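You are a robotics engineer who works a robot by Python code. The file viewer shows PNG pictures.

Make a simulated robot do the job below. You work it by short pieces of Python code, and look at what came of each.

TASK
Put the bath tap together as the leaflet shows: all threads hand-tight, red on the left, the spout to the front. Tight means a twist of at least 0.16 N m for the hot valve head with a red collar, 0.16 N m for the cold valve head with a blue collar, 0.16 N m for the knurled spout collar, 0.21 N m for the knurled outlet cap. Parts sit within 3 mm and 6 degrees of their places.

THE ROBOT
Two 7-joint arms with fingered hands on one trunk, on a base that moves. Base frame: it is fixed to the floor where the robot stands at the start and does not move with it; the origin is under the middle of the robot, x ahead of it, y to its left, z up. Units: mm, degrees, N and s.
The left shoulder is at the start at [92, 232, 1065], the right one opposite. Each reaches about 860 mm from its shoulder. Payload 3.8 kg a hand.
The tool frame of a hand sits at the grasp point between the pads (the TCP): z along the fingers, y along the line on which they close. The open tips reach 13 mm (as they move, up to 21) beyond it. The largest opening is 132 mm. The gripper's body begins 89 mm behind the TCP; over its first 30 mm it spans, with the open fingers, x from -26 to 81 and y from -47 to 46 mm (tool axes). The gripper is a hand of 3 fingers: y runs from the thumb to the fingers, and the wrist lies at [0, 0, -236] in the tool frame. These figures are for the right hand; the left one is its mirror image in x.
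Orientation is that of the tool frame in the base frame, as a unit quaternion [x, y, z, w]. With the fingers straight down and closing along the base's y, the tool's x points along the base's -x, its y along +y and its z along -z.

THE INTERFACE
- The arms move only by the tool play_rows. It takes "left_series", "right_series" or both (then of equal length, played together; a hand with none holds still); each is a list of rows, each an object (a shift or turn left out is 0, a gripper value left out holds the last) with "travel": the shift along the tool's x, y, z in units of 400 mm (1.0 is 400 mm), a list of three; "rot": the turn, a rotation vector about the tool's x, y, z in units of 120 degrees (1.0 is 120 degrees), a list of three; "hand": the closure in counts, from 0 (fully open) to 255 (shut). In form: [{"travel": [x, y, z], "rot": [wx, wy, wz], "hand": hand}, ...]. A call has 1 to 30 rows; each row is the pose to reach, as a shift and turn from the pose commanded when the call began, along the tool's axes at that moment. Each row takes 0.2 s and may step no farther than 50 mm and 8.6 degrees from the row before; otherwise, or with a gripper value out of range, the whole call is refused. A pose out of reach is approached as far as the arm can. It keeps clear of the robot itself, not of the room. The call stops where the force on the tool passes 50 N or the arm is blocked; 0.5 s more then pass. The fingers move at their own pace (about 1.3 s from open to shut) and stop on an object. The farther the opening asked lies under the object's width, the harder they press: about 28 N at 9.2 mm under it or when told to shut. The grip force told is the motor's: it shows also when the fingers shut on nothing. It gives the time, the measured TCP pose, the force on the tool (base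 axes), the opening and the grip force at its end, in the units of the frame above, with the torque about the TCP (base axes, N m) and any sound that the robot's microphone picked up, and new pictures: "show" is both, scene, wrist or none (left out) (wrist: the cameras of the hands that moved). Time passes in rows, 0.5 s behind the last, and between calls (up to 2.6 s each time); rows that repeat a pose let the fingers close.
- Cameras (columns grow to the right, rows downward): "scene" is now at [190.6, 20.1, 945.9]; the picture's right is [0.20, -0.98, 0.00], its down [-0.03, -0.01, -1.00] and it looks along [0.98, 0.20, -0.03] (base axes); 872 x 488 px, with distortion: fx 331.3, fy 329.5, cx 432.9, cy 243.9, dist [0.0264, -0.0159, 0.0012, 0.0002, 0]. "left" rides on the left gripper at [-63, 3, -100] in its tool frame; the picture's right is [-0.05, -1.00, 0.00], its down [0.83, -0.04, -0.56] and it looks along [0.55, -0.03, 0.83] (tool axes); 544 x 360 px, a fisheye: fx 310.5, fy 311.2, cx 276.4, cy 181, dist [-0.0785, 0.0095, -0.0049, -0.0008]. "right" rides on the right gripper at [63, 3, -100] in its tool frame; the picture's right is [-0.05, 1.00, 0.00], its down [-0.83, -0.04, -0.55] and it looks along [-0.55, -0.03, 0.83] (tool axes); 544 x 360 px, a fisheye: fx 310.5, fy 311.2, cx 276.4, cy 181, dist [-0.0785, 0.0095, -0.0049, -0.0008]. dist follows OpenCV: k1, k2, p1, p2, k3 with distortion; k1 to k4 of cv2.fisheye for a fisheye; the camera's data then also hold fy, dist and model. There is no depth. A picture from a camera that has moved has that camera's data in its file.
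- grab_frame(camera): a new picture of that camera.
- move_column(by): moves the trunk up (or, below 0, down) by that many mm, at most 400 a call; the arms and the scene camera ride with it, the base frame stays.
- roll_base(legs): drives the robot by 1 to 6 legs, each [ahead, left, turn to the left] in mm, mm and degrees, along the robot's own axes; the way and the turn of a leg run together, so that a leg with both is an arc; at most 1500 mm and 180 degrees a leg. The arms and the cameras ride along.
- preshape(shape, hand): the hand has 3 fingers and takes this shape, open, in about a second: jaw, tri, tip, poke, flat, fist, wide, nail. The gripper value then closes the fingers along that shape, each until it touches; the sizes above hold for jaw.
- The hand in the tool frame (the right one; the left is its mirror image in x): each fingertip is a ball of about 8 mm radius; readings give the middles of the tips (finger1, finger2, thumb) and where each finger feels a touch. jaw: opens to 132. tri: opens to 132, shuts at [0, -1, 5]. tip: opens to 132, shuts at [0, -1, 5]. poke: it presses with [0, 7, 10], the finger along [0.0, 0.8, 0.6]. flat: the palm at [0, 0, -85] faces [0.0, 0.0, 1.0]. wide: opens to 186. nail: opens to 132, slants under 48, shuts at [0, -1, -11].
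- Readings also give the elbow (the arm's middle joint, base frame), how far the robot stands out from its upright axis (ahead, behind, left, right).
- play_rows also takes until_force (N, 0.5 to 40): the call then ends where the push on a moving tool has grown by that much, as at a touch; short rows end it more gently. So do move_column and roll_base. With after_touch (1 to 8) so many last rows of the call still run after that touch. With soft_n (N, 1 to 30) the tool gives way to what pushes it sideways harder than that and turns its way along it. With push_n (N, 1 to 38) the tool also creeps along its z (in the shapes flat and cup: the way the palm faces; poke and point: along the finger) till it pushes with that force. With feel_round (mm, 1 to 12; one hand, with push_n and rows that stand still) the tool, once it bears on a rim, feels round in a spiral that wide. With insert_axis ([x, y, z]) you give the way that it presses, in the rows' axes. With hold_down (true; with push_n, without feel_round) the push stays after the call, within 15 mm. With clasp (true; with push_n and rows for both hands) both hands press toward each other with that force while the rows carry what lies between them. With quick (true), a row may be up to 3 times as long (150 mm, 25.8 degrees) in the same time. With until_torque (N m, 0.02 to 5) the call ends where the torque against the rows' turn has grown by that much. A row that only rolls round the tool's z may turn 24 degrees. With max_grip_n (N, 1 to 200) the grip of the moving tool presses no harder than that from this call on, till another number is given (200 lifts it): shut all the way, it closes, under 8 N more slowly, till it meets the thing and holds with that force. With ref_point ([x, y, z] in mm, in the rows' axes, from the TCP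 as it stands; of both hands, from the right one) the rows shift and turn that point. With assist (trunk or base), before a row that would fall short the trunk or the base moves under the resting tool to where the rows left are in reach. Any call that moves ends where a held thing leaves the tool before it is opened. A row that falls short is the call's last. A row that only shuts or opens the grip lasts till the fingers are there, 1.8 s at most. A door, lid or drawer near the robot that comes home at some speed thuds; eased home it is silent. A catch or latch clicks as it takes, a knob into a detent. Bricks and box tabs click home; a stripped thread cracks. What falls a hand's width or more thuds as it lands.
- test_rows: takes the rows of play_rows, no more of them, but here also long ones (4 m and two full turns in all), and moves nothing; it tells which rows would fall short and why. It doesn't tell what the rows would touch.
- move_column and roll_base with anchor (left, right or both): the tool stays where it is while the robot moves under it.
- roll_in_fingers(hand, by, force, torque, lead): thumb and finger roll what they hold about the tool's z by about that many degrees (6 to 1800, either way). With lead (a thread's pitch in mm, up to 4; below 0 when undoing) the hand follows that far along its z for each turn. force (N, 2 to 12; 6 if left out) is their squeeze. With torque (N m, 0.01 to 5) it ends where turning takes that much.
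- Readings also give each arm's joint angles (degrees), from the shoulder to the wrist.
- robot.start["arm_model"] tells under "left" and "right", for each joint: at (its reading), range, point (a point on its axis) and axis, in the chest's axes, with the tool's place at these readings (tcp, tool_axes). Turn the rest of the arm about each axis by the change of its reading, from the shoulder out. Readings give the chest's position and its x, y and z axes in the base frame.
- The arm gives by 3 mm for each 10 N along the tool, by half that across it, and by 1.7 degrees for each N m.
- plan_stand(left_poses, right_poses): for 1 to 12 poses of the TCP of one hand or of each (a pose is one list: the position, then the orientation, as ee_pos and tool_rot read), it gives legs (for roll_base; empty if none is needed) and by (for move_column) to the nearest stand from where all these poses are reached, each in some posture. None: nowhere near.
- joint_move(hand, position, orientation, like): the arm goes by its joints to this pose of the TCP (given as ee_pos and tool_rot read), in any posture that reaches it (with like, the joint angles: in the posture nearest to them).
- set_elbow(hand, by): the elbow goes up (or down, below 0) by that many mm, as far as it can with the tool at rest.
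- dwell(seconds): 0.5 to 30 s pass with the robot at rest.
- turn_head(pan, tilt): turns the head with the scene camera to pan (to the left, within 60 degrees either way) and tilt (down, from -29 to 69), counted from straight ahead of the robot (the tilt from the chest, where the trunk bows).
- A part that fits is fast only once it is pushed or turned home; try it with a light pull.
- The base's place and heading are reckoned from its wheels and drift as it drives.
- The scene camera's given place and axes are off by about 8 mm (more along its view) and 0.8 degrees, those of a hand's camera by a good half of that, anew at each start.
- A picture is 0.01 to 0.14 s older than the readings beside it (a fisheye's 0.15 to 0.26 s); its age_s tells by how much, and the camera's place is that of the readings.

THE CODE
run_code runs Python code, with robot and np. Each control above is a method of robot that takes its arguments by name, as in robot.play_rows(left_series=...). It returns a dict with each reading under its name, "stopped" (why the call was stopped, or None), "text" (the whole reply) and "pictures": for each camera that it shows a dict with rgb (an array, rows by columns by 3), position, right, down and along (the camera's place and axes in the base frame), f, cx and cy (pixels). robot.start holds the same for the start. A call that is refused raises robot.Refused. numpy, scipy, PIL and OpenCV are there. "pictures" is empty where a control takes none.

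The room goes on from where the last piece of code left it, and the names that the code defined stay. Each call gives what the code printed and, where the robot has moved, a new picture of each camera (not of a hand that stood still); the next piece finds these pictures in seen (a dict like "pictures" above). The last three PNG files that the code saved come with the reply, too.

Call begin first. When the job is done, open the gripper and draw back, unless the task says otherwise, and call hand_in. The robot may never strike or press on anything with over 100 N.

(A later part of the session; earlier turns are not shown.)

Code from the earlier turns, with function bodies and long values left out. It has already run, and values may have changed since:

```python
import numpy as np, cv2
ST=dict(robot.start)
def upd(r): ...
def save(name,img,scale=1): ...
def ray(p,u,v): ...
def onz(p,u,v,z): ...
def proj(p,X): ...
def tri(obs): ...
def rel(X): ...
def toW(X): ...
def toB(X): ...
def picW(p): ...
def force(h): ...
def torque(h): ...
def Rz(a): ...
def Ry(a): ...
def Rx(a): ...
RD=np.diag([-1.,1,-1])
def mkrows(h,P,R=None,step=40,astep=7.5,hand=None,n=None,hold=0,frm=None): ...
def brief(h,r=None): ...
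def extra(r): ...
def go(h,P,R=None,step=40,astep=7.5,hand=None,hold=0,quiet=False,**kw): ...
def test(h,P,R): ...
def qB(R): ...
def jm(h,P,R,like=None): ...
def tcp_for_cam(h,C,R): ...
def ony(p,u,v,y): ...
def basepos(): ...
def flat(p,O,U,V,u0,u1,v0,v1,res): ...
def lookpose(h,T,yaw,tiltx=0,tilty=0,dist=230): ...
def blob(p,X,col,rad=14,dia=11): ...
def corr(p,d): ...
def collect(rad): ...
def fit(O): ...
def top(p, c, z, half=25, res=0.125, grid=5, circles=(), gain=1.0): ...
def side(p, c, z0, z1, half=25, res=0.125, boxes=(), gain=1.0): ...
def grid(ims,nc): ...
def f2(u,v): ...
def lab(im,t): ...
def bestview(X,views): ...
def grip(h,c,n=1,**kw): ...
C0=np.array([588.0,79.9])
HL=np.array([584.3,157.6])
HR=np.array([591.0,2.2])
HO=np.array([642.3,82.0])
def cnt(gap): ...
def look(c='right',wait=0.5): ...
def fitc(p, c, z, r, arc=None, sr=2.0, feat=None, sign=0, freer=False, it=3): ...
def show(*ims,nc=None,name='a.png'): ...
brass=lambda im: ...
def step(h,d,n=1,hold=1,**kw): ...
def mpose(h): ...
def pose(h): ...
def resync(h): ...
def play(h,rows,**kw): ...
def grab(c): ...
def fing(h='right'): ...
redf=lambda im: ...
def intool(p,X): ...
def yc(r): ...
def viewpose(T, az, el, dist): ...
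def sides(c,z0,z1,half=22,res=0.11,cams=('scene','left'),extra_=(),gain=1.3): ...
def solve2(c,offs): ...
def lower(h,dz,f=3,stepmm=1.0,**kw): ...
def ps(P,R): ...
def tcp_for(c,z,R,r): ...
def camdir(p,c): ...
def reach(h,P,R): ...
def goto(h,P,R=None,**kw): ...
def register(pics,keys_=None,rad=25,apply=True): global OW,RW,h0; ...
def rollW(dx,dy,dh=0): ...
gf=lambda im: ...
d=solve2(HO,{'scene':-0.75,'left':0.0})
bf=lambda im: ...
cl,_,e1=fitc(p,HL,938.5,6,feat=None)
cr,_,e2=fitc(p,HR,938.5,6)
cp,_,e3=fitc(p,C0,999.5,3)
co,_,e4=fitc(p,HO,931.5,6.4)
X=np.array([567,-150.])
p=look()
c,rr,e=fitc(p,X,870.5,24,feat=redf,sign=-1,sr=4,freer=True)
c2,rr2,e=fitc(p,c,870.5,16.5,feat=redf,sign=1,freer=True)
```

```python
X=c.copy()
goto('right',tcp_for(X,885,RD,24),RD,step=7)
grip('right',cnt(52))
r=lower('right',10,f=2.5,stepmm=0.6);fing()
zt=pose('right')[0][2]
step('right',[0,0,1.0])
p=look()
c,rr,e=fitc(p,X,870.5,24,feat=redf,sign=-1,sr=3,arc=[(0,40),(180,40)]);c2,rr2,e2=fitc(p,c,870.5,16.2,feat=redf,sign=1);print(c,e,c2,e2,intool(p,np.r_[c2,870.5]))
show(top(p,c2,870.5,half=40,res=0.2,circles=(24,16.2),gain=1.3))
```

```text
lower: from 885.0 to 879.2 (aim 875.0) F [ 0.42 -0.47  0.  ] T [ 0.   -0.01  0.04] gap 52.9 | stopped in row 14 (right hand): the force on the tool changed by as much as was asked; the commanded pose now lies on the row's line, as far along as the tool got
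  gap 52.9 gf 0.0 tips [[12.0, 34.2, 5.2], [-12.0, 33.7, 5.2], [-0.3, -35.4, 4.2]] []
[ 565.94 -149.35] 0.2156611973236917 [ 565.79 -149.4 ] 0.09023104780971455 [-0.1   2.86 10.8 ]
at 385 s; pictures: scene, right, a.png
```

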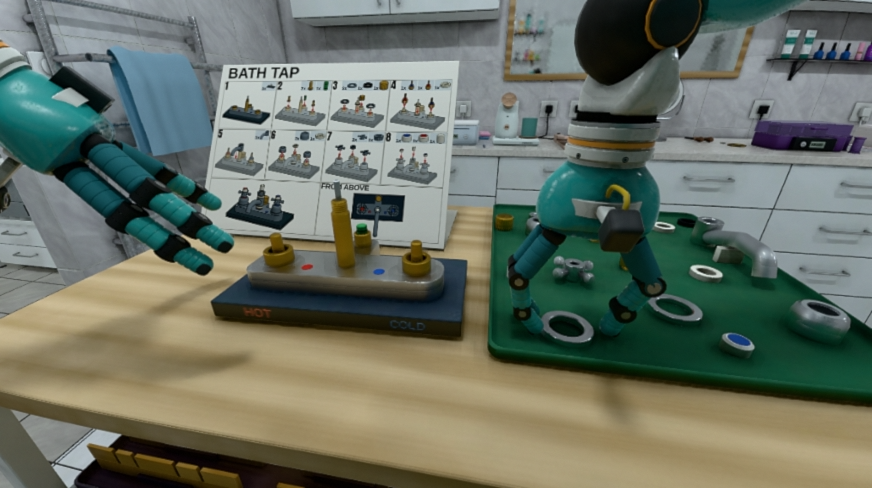

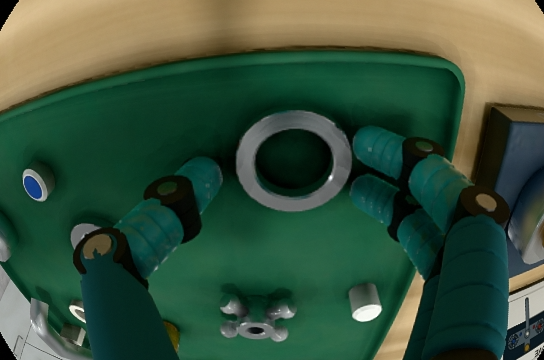

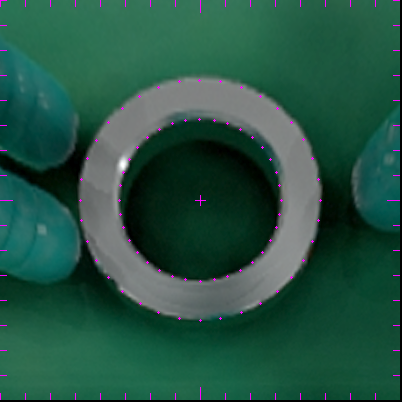

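```python
step('right',[0,2.0,0])
r=play('right',[{}]*3,push_n=2);brief('right',r)
r=grip('right',255,4,max_grip_n=6,push_n=2);brief('right',r);fing()
go('right',pose('right')[0]+[0,0,9],step=3,quiet=True,hold=3);fing();brief('right')
p=look();S=grab('scene')
zz=p['tcp'][2]-9
c2,rr2,e2=fitc(p,p['tcp'],zz,16.2,feat=redf,sign=1,freer=True,sr=3);print(c2,rr2,e2,intool(p,np.r_[c2,zz]))
show(top(p,c2,zz,half=40,res=0.2,circles=(24,16.2),gain=1.3),side(S,c2,855,905,half=45,res=0.125,gain=1.3))
```

```text
right p [ 564.98 -150.96  878.1 ] z [-0.    0.01 -1.  ] y [-0.    1.    0.01] F [0.26 0.66 0.8 ] T [ 0.   -0.01 -0.01] gap 52.9 gf 0.0 stop None
right p [ 565.07 -151.01  878.3 ] z [-0.    0.01 -1.  ] y [0.   1.   0.01] F [-0.26  0.15  0.3 ] T [-0.01  0.02  0.02] gap 40.3 gf 6.0 stop None
  gap 40.3 gf 6.0 tips [[11.9, 27.4, 5.5], [-12.0, 27.4, 4.8], [-0.2, -29.0, 4.0]] ['right_touch: [[10.8, 22.0, 6.3], [-7.6, 21.5, 7.3], [0.8, -22.5, 6.1]]']
right p [ 565.26 -150.88  887.7 ] z [ 0.    0.01 -1.  ] y [-0.    1.    0.01] F [ 0.16 -0.32  3.4 ] T [ 0.02 -0.02 -0.02] gap 23.5 gf 0.0 stop stopped in row 4 (right hand): the held thing left the tool; the commanded pose is now the measured one
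  >> right_touch: [[10.8, 21.1, 14.7], [-9.4, 18.6, 14.7], [4.8, -22.2, 13.9]] | right joints allow a turn about the tool's z of: [150.0, -190.0] | stops so far: 1 | stopped in row 4 (right hand): the held thing left the tool; the commanded pose is now the measured one
  gap 23.5 gf 0.0 tips [[11.9, 21.5, 4.6], [-12.3, 19.6, 5.2], [-0.3, -19.6, 4.7]] ['right_touch: [[10.8, 21.1, 14.7], [-9.4, 18.6, 14.7], [4.8, -22.2, 13.9]]']
right p [ 565.26 -150.88  887.7 ] z [ 0.    0.01 -1.  ] y [-0.    1.    0.01] F [ 0.16 -0.32  3.4 ] T [ 0.02 -0.02 -0.02] gap 23.5 gf 0.0 stop None
[ 564.54 -149.61] 17.084327972613494 0.6246041592476494 [0.93 0.42 9.  ]
at 390 s; pictures: scene, right, a.png
```

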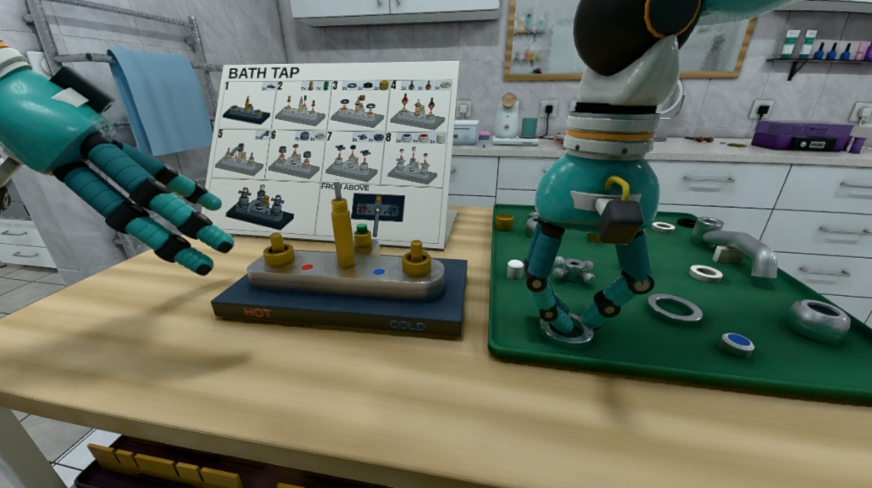

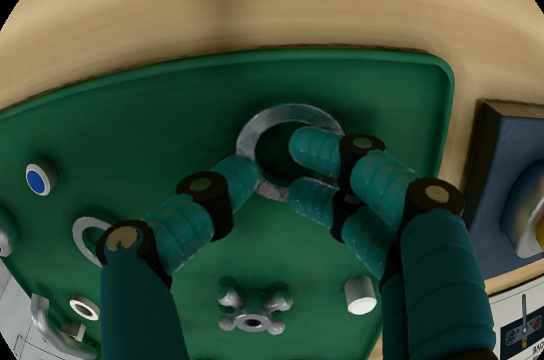

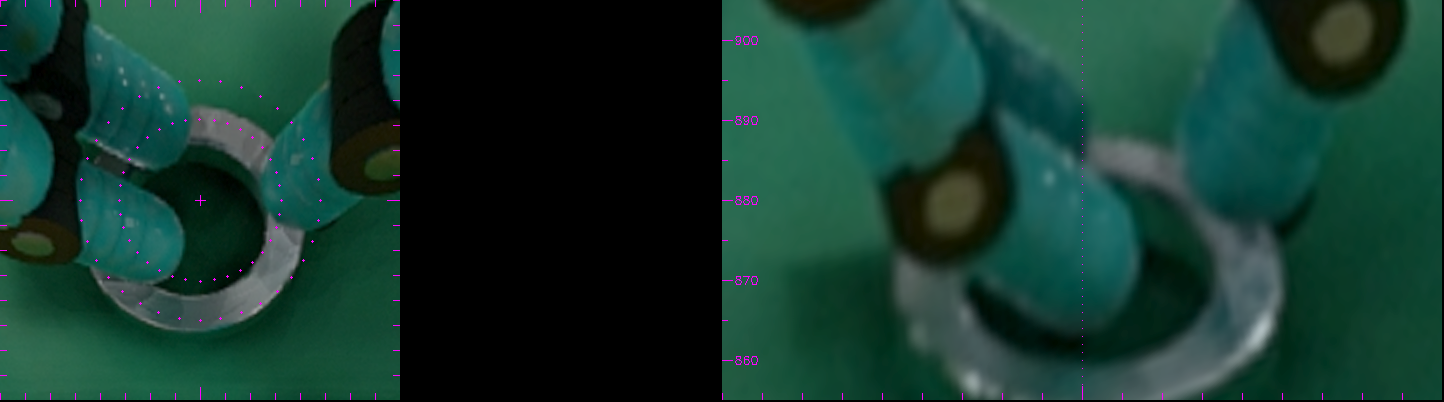

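```python
play('right',[{'hand':cnt(24)}]*1) if False else None
go('right',pose('right')[0]+[0,0,40],step=8,quiet=True,hand=cnt(30))
goto('right',[520,-100,990],RD)
S=grab('scene');az=np.degrees(np.arctan2(*(np.array([470,-60])-S['position'][:2])[::-1]));print(az,S['position'])
goto('right',[470,-60,1040],Rz(az)@RD)
ims=[]
for sh,gaps in (('tip',(44,)),('nail',(52,48,44,30,22))):
    upd(robot.preshape(shape=sh,hand='right'))
    for g in gaps:
        grip('right',cnt(g),3);fing()
        S=grab('scene');P=pose('right')[0]
        ims.append(lab(side(S,P,P[2]-22,P[2]+70,half=95,res=0.25,gain=1.4),'%s %d  tcp %.1f'%(sh,g,P[2])))
show(*ims,nc=2)
```

```text
3.795591819305774 [ 287.04  -72.14 1078.64]
  gap 45.2 gf 0.0 tips [[12.1, 28.2, 5.1], [-11.4, 29.9, 5.1], [0.1, -31.8, 3.9]] []
  gap 51.9 gf 0.0 tips [[12.0, 33.9, -7.3], [-12.3, 34.5, -8.3], [0.2, -34.7, -8.8]] []
  gap 49.6 gf 0.2 tips [[11.9, 30.8, -9.5], [-12.4, 31.4, -10.4], [0.0, -32.2, -10.1]] []
  gap 42.6 gf 0.0 tips [[12.5, 30.2, -10.7], [-11.9, 29.6, -10.6], [0.3, -30.9, -12.1]] []
  gap 29.7 gf 0.1 tips [[11.9, 21.5, -11.2], [-12.8, 22.0, -10.7], [0.3, -23.4, -11.9]] []
  gap 22.1 gf 0.1 tips [[11.6, 19.3, -10.7], [-12.4, 18.3, -9.6], [0.4, -19.7, -11.7]] []
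at 410 s; pictures: scene, right, a.png
```

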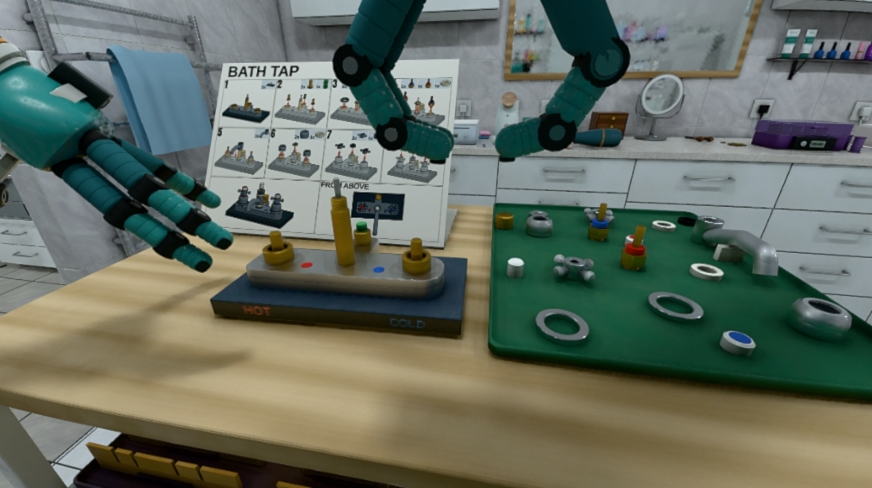

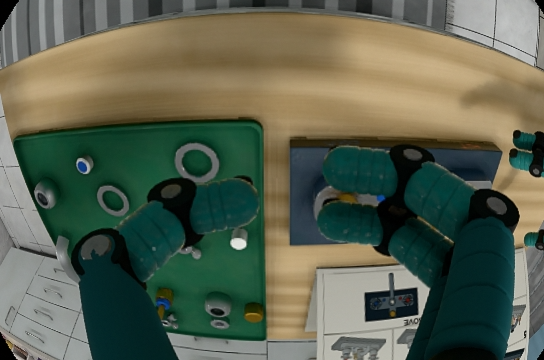

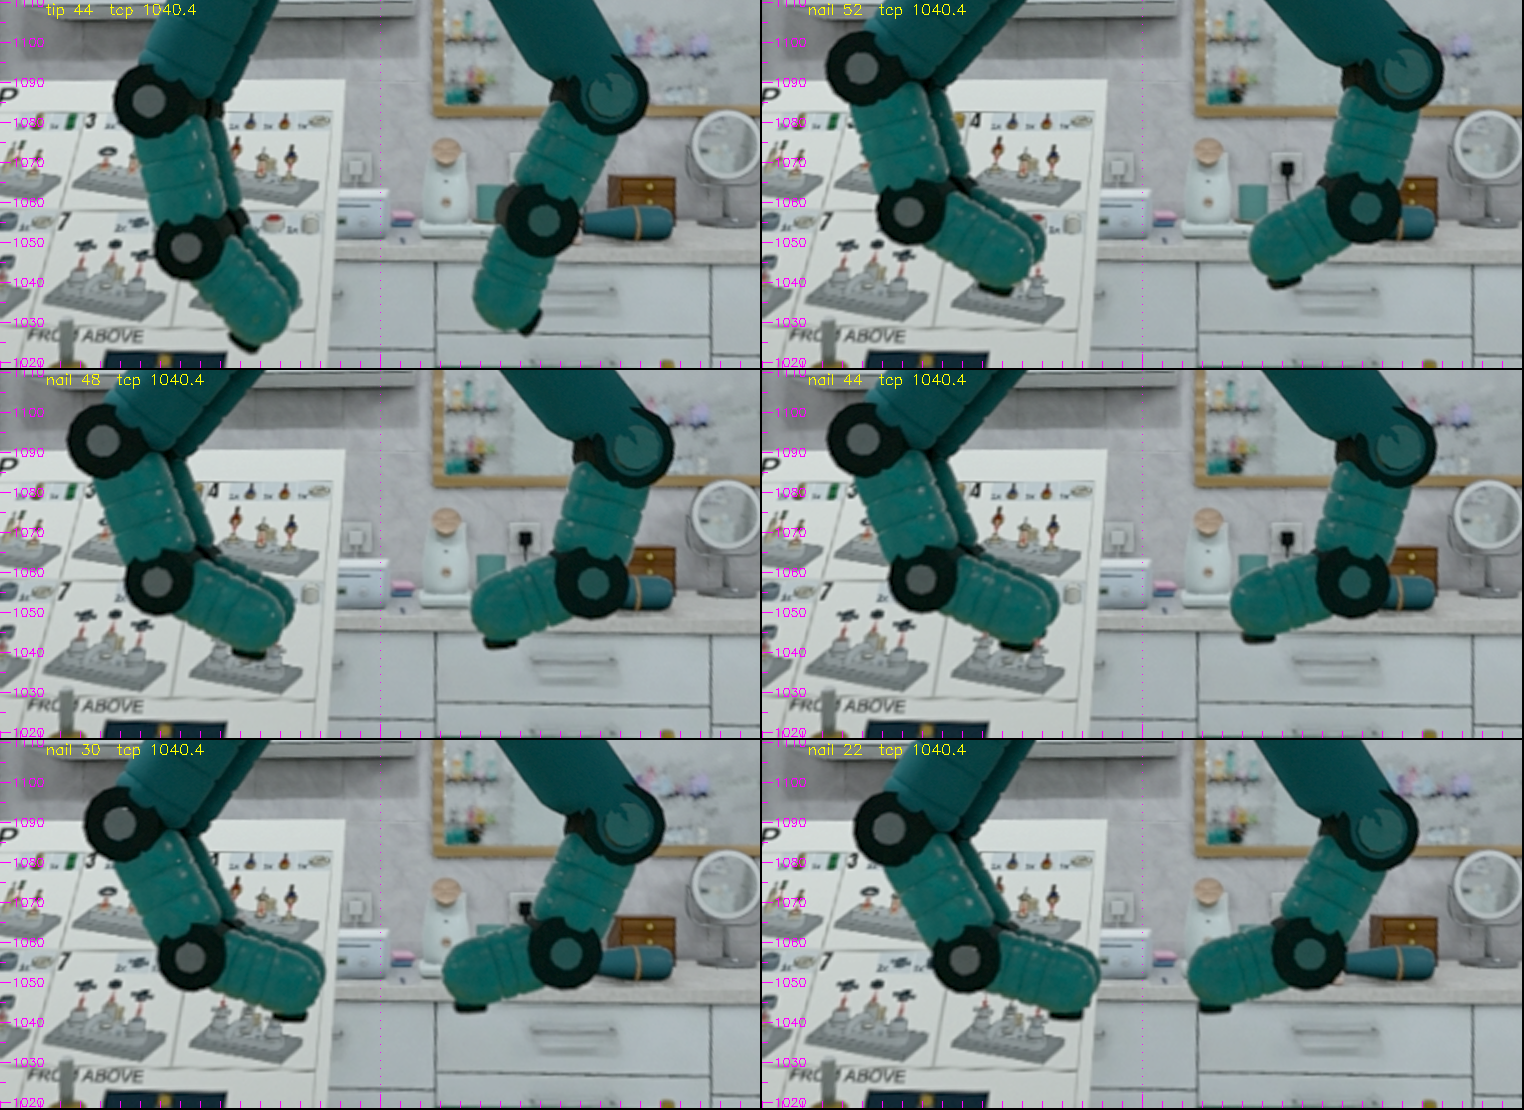

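```python
ims=[]
for sh,gaps in (('jaw',(46,30,20)),('tri',(46,)),('tip',(30,20))):
    upd(robot.preshape(shape=sh,hand='right'))
    for g in gaps:
        grip('right',cnt(g),3);fing()
        S=grab('scene');P=pose('right')[0]
        ims.append(lab(side(S,P,P[2]-22,P[2]+70,half=80,res=0.28,gain=1.4),'%s %d  tcp %.1f'%(sh,g,P[2])))
show(*ims,nc=3)
```

```text
gap 46.2 gf 0.0 tips [[12.5, 31.4, 5.4], [-11.6, 30.7, 4.6], [-0.5, -31.6, 4.1]] []
  gap 29.3 gf 0.2 tips [[11.6, 20.9, 5.0], [-12.0, 23.6, 5.1], [-0.3, -23.8, 4.7]] []
  gap 19.7 gf 0.0 tips [[11.5, 18.7, 4.7], [-12.5, 17.9, 5.4], [-0.8, -19.3, 3.6]] []
  gap 46.3 gf 0.1 tips [[11.5, 30.7, 4.6], [-12.2, 31.2, 5.1], [0.7, -31.5, 4.3]] []
  gap 30.1 gf 0.2 tips [[11.4, 21.9, 5.1], [-12.5, 21.6, 5.2], [-0.2, -24.0, 4.0]] []
  gap 18.9 gf 0.0 tips [[11.8, 17.9, 5.0], [-12.3, 18.0, 5.1], [0.1, -17.4, 3.7]] []
at 425 s; pictures: scene, right, a.png
```

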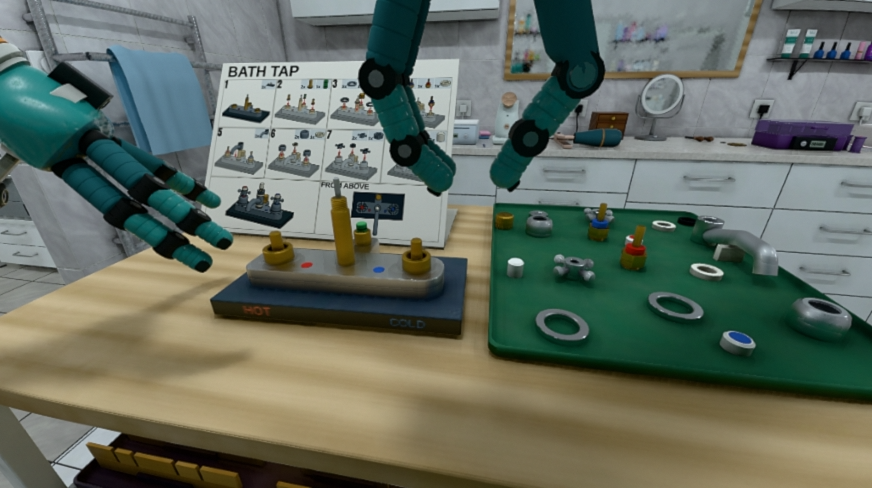

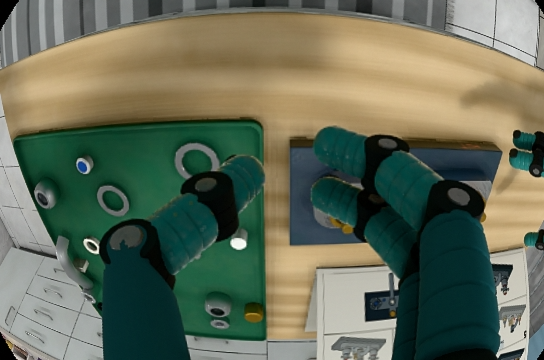

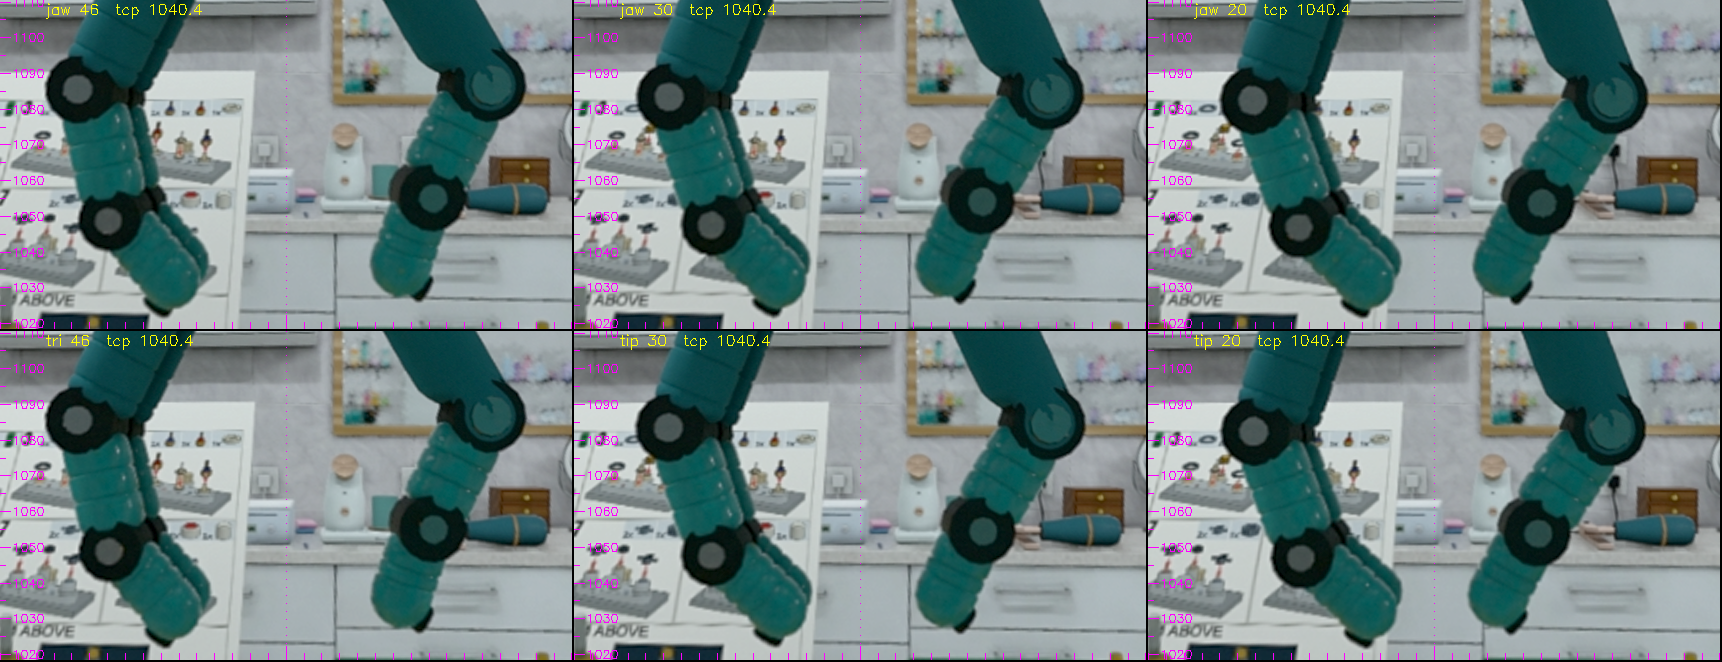

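```python
upd(robot.preshape(shape='nail',hand='right'))
grip('right',cnt(51),2)
X=np.array([565.5,-146.])
goto('right',tcp_for(X,990,RD,24),RD,step=25)
goto('right',tcp_for(X,885,RD,24),RD,step=15)
p=look()
c,rr,e=fitc(p,X,870.5,16.2,feat=redf,sign=1,sr=4);print(c,e)
c,rr,e=fitc(p,c,870.5,16.2,feat=redf,sign=1,sr=2);print(c,e,intool(p,np.r_[c,870.5]));fing()
show(top(p,c,870.5,half=40,res=0.2,circles=(24,16.2),gain=1.3))
```

```text
[ 565.07 -145.29] 0.13493521704703307
[ 565.05 -145.29] 0.10725617887094707 [ 0.19  0.58 14.35]
  gap 51.1 gf 0.1 tips [[11.6, 33.9, -8.4], [-11.5, 32.4, -8.8], [-0.1, -33.9, -10.3]] []
at 435 s; pictures: scene, right, a.png
```

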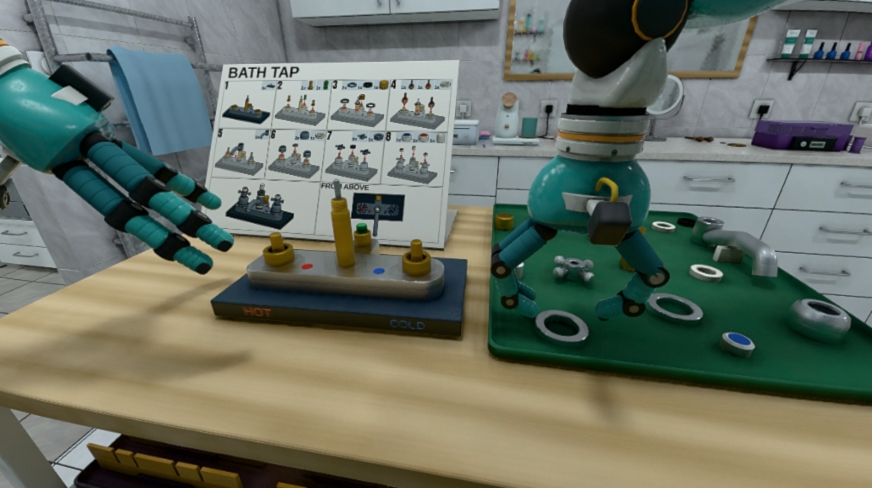

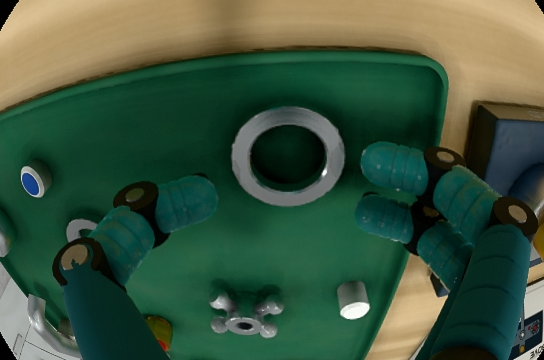

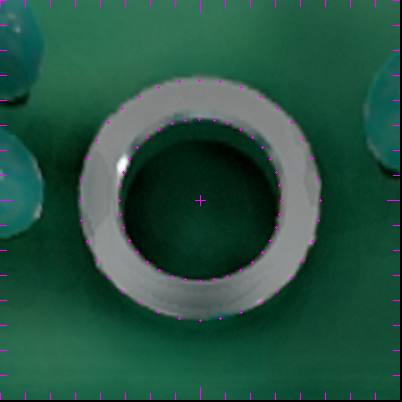

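```python
X=c.copy()
goto('right',tcp_for(X,874,RD,24),RD,step=6)
r=lower('right',14,f=3,stepmm=0.7);fing()
r=play('right',[{}]*6,push_n=3);brief('right',r);fing()
r=grip('right',255,4,max_grip_n=5,push_n=3);brief('right',r);fing()
p=grab('right')
c2,rr2,e2=fitc(p,p['tcp'],870.5,16.2,feat=redf,sign=1,freer=True,sr=3);print(c2,rr2,e2,intool(p,np.r_[c2,870.5]))
show(top(p,c2,870.5,half=40,res=0.2,circles=(24,16.2),gain=1.3),side(grab('scene'),c2,855,905,half=70,res=0.125,gain=1.3))
```

```text
lower: from 873.8 to 865.7 (aim 859.8) F [-0.56  0.43  1.3 ] T [-0.04 -0.03 -0.02] gap 50.9 | stopped in row 16 (right hand): the force on the tool changed by as much as was asked; the commanded pose now lies on the row's line, as far along as the tool got
  gap 50.9 gf 0.0 tips [[11.6, 33.9, -8.4], [-11.5, 32.4, -8.8], [-0.1, -33.9, -10.3]] ['right_touch: [-, -, [-1.1, -30.0, -0.3]]']
right p [ 564.53 -145.51  865.6 ] z [-0.  0. -1.] y [0. 1. 0.] F [ 0.35 -0.2   3.7 ] T [-0.03 -0.02 -0.01] gap 50.6 gf 0.1 stop None
  gap 50.6 gf 0.1 tips [[11.6, 33.9, -8.4], [-11.5, 32.4, -8.8], [-0.1, -33.9, -10.3]] ['right_touch: [-, [-13.0, 30.0, 1.0], [-0.9, -30.2, 0.5]]']
right p [ 563.72 -147.12  861.6 ] z [-0.  0. -1.] y [0. 1. 0.] F [-0.55 -1.76  3.8 ] T [0.05 0.02 0.01] gap 40.2 gf 5.4 stop None
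  gap 40.2 gf 5.4 tips [[11.1, 28.9, -11.7], [-12.2, 26.8, -10.6], [-0.1, -29.1, -11.7]] ['right_touch: [[10.9, 23.0, -9.3], [-8.1, 22.2, -10.3], [1.0, -21.9, -10.4]]']
[ 563.82 -147.05] 15.999522052440348 0.0741343892166233 [ 0.47 -0.3  -8.9 ]
at 443 s; pictures: scene, right
```

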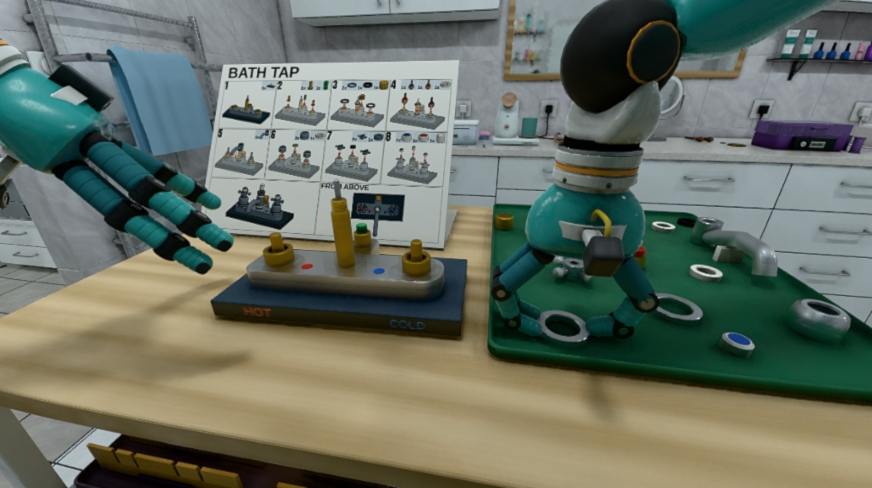

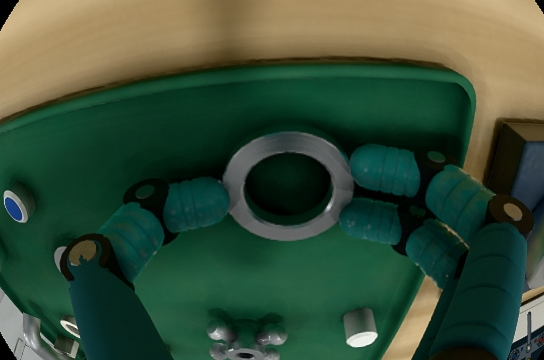

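```python
r=go('right',pose('right')[0]+[0,0,10],step=4,hold=4);fing()
p=look(wait=1.0);fing();S=grab('scene')
zz=p['tcp'][2]+9
c2,rr2,e2=fitc(p,p['tcp'],zz,16.2,feat=redf,sign=1,freer=True,sr=3);print(c2,rr2,e2,intool(p,np.r_[c2,zz]))
show(top(p,c2,zz,half=40,res=0.2,circles=(24,16.2),gain=1.3),side(S,c2,855,905,half=45,res=0.125,gain=1.3),name='b.png')
```

```text
right p [ 563.31 -146.23  872.22] z [-0. -0. -1.] y [ 0.  1. -0.] F [-0.42  0.47 -0.3 ] T [ 0.    0.   -0.01] gap 40.0 gf 4.8 stop None
  >> left_mean force: [-0.28, 0.03, 0.07] | right_mean force: [0.09, 0.08, -0.58] | right_touch: [[11.1, 22.7, -10.1], [-7.3, 22.1, -10.4], [1.4, -21.8, -10.6]] | right joints allow a turn about the tool's z of: [150.0, -190.0] | stops so far: 1
  gap 40.0 gf 4.8 tips [[11.1, 28.9, -11.7], [-12.2, 26.8, -10.6], [-0.1, -29.1, -11.7]] ['right_touch: [[11.1, 22.7, -10.1], [-7.3, 22.1, -10.4], [1.4, -21.8, -10.6]]']
  gap 40.0 gf 5.5 tips [[11.1, 28.9, -11.7], [-12.2, 26.8, -10.6], [-0.1, -29.1, -11.7]] ['right_touch: [[10.8, 23.3, -10.4], [-8.7, 21.3, -10.2], [0.8, -21.6, -10.3]]']
[ 562.68 -145.48] 15.94849805879449 0.07125676597467756 [ 0.68  0.57 -9.  ]
at 446 s; pictures: scene, right, b.png
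```

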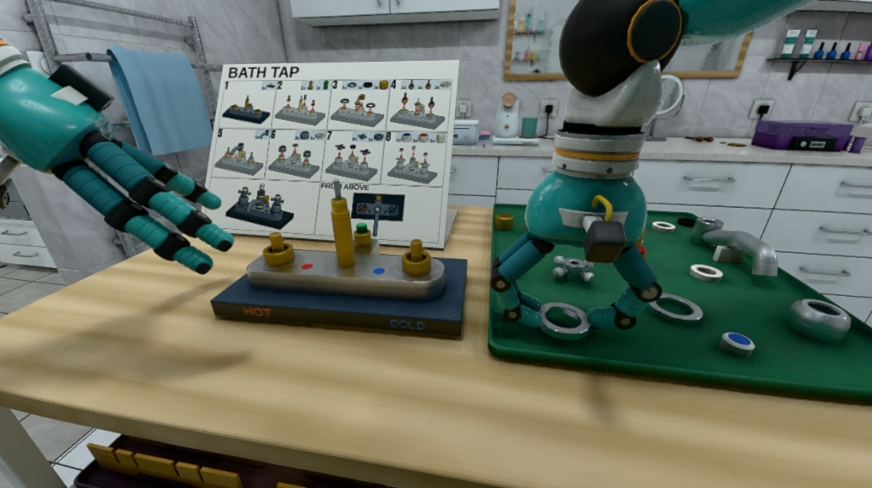

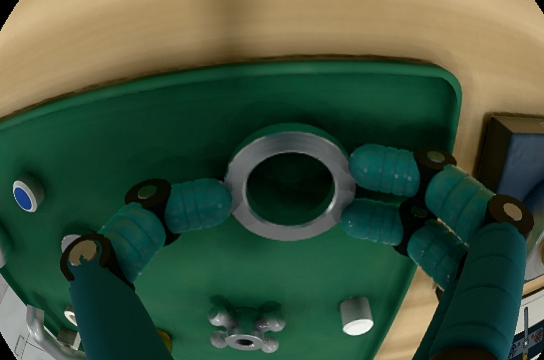

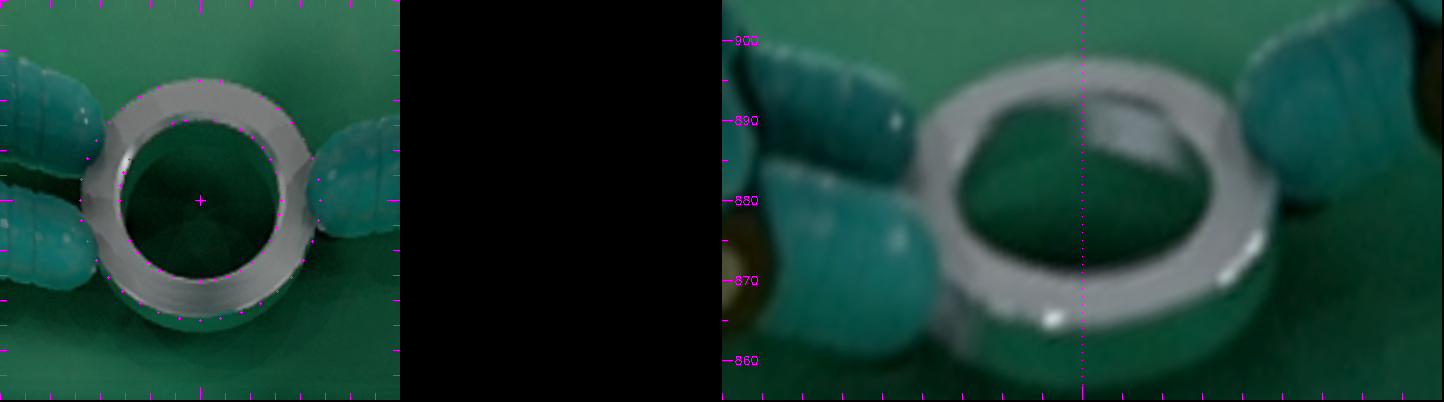

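```python
def leftview(T,az,el,dist,via=True):
    P,R=viewpose(T,az,el,dist)
    ok,t=reach('left',P,R)
    if not ok: raise Exception(t)
    if via:
        P0,R0=pose('left');goto('left',P0+[-25,25,50],R0)
        goto('left',P+[-25,25,50],R)
    goto('left',P,R,step=15)
def tcp_at(c,z,R,off):
    o=R@np.array([off[0],off[1],0]); return np.array([c[0]-o[0],c[1]-o[1],z])
off=np.array([0.6,0.4])
leftview([HL[0],HL[1],920],132,14,280)
goto('right',pose('right')[0]+[0,0,150],RD,step=10);fing()
RLs=Rz(-85)@RD
goto('right',tcp_at(HL,1025,RLs,off),RLs,step=15);fing()
goto('right',tcp_at(HL,945,RLs,off),RLs,step=10);fing()
p=look()
zz=p['tcp'][2]+9
c2,rr2,e2=fitc(p,p['tcp'],zz,16.1,sr=2);print(c2,rr2,e2,intool(p,np.r_[c2,zz]))
show(top(p,c2,zz,half=30,res=0.15,circles=(24,16.1),gain=1.3),*sides(HL,905,965,half=30,res=0.15))
```

```text
gap 39.3 gf 5.2 tips [[12.3, 28.0, -10.8], [-12.2, 26.8, -10.6], [-0.4, -29.5, -11.3]] ['right_touch: [[10.5, 22.2, -10.0], [-7.4, 22.1, -10.1], [0.9, -21.5, -8.9]]']
  gap 39.1 gf 5.1 tips [[12.3, 28.0, -10.8], [-12.2, 26.8, -10.6], [0.0, -29.2, -12.2]] ['right_touch: [[11.4, 22.0, -9.4], [-7.9, 21.8, -8.1], [5.1, -22.8, -3.3]]']
  gap 39.1 gf 5.2 tips [[12.3, 28.0, -10.8], [-12.2, 26.8, -10.6], [0.0, -29.2, -12.2]] ['right_touch: [[10.8, 22.0, -10.3], [-8.2, 20.8, -7.6], [4.3, -22.8, -3.0]]']
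[583.51 159.63] 16.1 0.375517791558061 [ 2.43 -0.24 -9.  ]
at 468 s; pictures: scene, right, left, a.png
```

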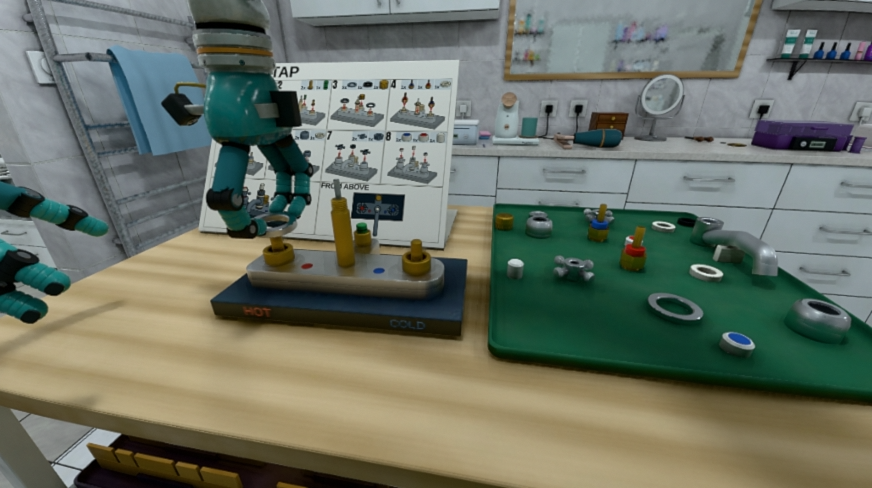

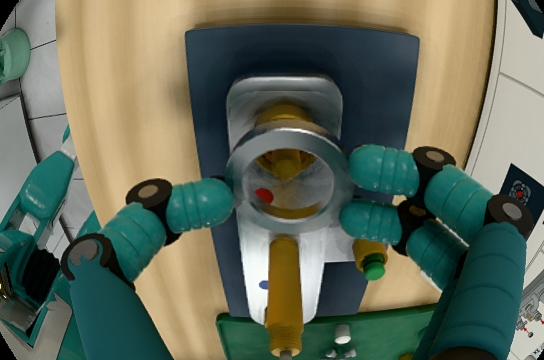

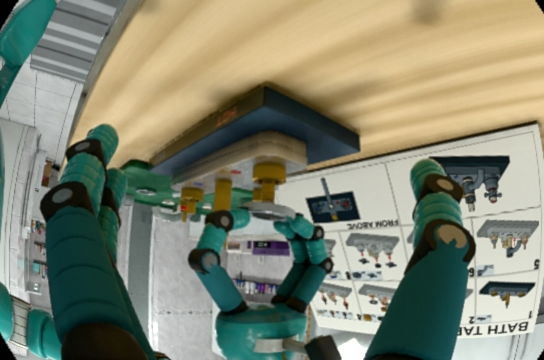

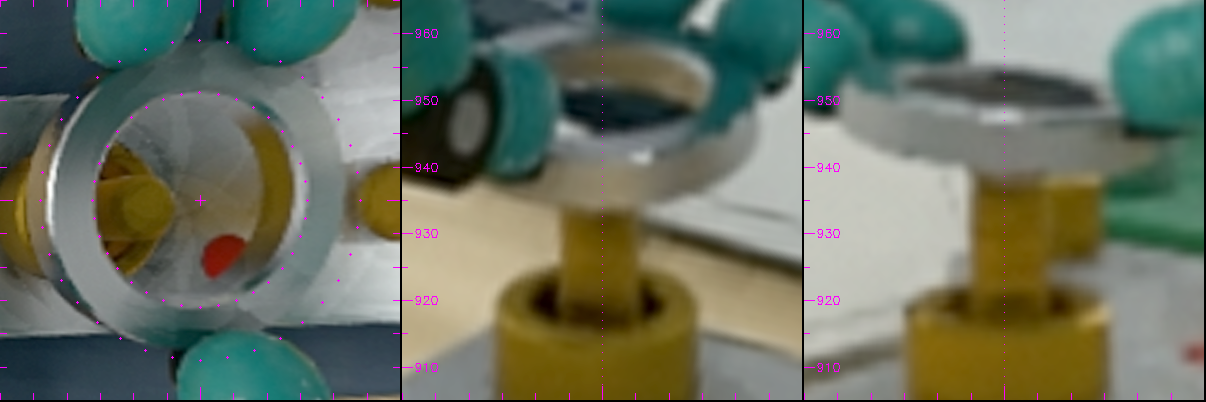

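```python
d=solve2(HL,{'scene':1.3,'left':0.0});print(d)
step('right',[-d[0],-d[1],-16],n=5,hold=1);brief('right');fing()
p=look()
zz=p['tcp'][2]+6
show(top(p,HL,920.5,half=30,res=0.15,circles=(15,),gain=1.3),*sides(HL,900,950,half=30,res=0.125))
```

```text
[ 0.89 -0.96]
right p [582.86 158.17 929.73] z [-0.  0. -1.] y [ 1.    0.08 -0.  ] F [ 0.3  -0.29 -1.1 ] T [0.   0.   0.01] gap 39.2 gf 5.3 stop None
  gap 39.2 gf 5.3 tips [[12.3, 28.8, -11.0], [-12.2, 26.8, -10.6], [0.0, -29.2, -12.2]] ['right_touch: [[10.7, 21.9, -10.0], [-7.3, 21.4, -6.6], [5.1, -23.5, -3.5]]']
at 471 s; pictures: scene, right, a.png
```

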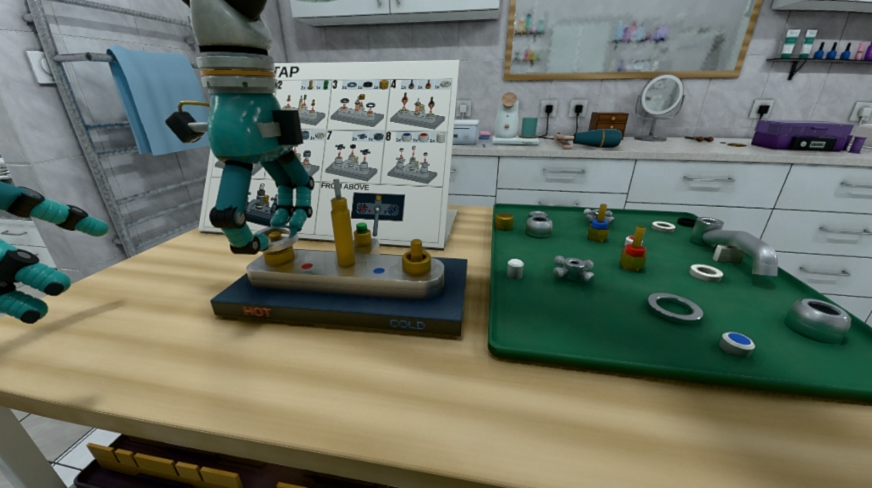

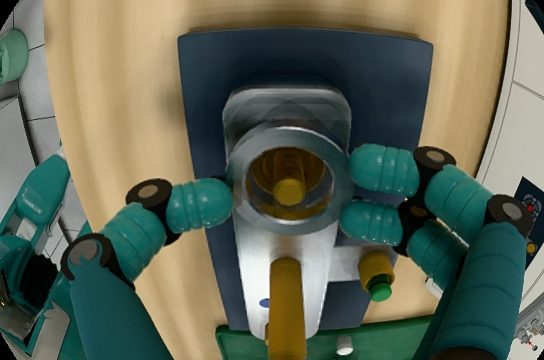

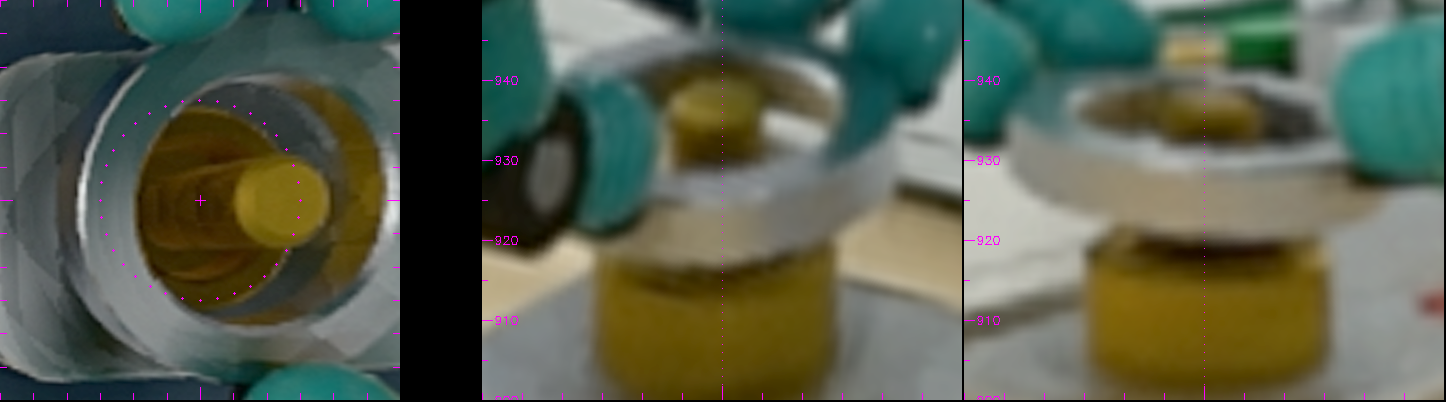

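```python
d=solve2(HL,{'scene':-0.9,'left':-1.5});print(d)
step('right',[-d[0],-d[1],0])
r=lower('right',22,f=2.0,stepmm=0.8);fing()
show(*sides(HL,895,945,half=32,res=0.125))
```

```text
[0.58 1.58]
lower: from 929.6 to 908.9 (aim 907.6) F [0.72 0.85 0.6 ] T [-0.    0.04  0.01] gap 39.5 | stopped in row 29 (right hand): the force on the tool changed by as much as was asked; the commanded pose now lies on the row's line, as far along as the tool got
  gap 39.5 gf 4.9 tips [[12.3, 28.8, -11.0], [-12.2, 26.8, -10.6], [0.3, -28.0, -11.5]] ['right_touch: [[11.5, 22.9, -9.5], [-7.6, 21.6, -8.3], [4.7, -21.6, -4.5]]']
at 478 s; pictures: scene, right, a.png
```

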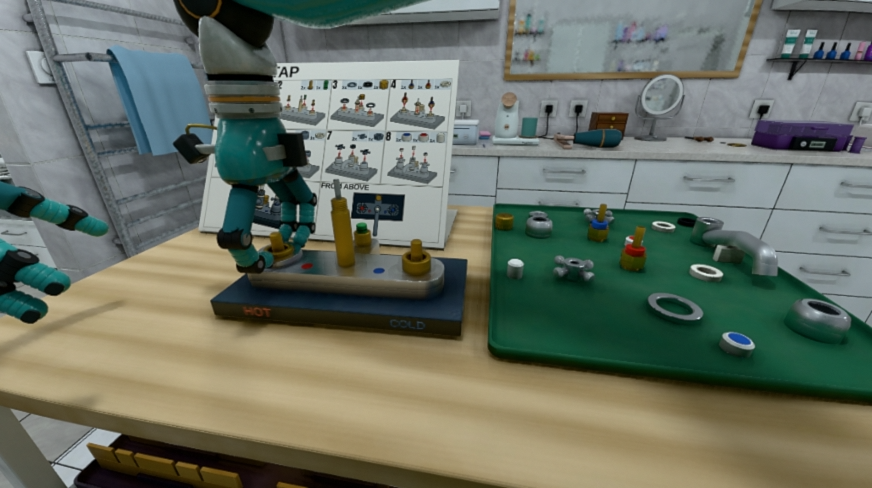

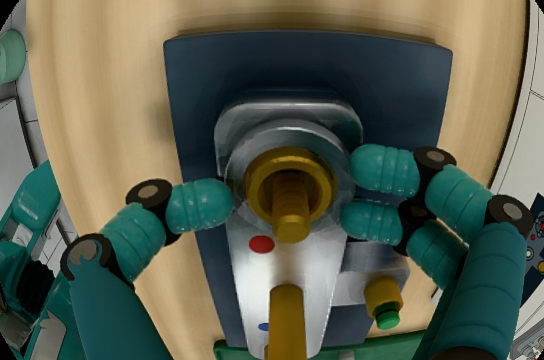

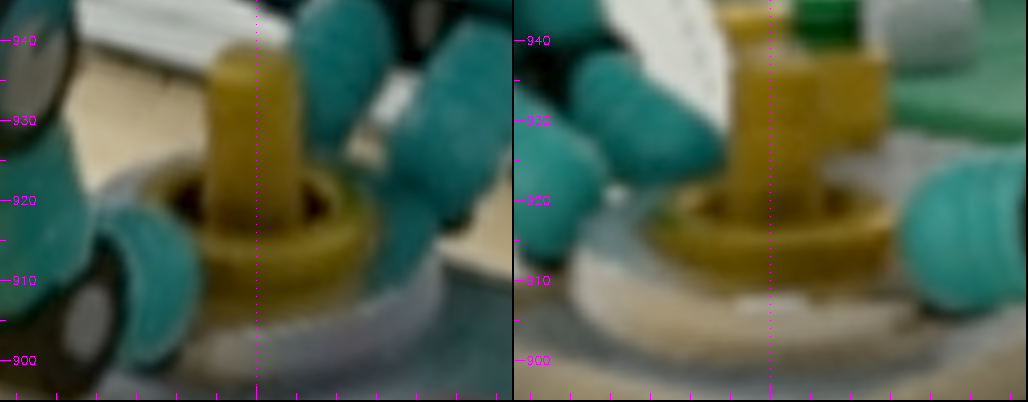

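```python
step('right',[0,0,0.6])
grip('right',cnt(51),2);fing()
go('right',pose('right')[0]+[0,0,45],step=7,quiet=True)
p=look()
show(top(p,HL,914,half=30,res=0.15,circles=(24,),gain=1.3),*sides(HL,895,945,half=32,res=0.125))
```

```text
gap 50.2 gf 0.1 tips [[12.2, 33.7, -8.3], [-12.2, 33.0, -8.4], [-0.4, -34.5, -10.0]] []
at 483 s; pictures: scene, right, a.png
```

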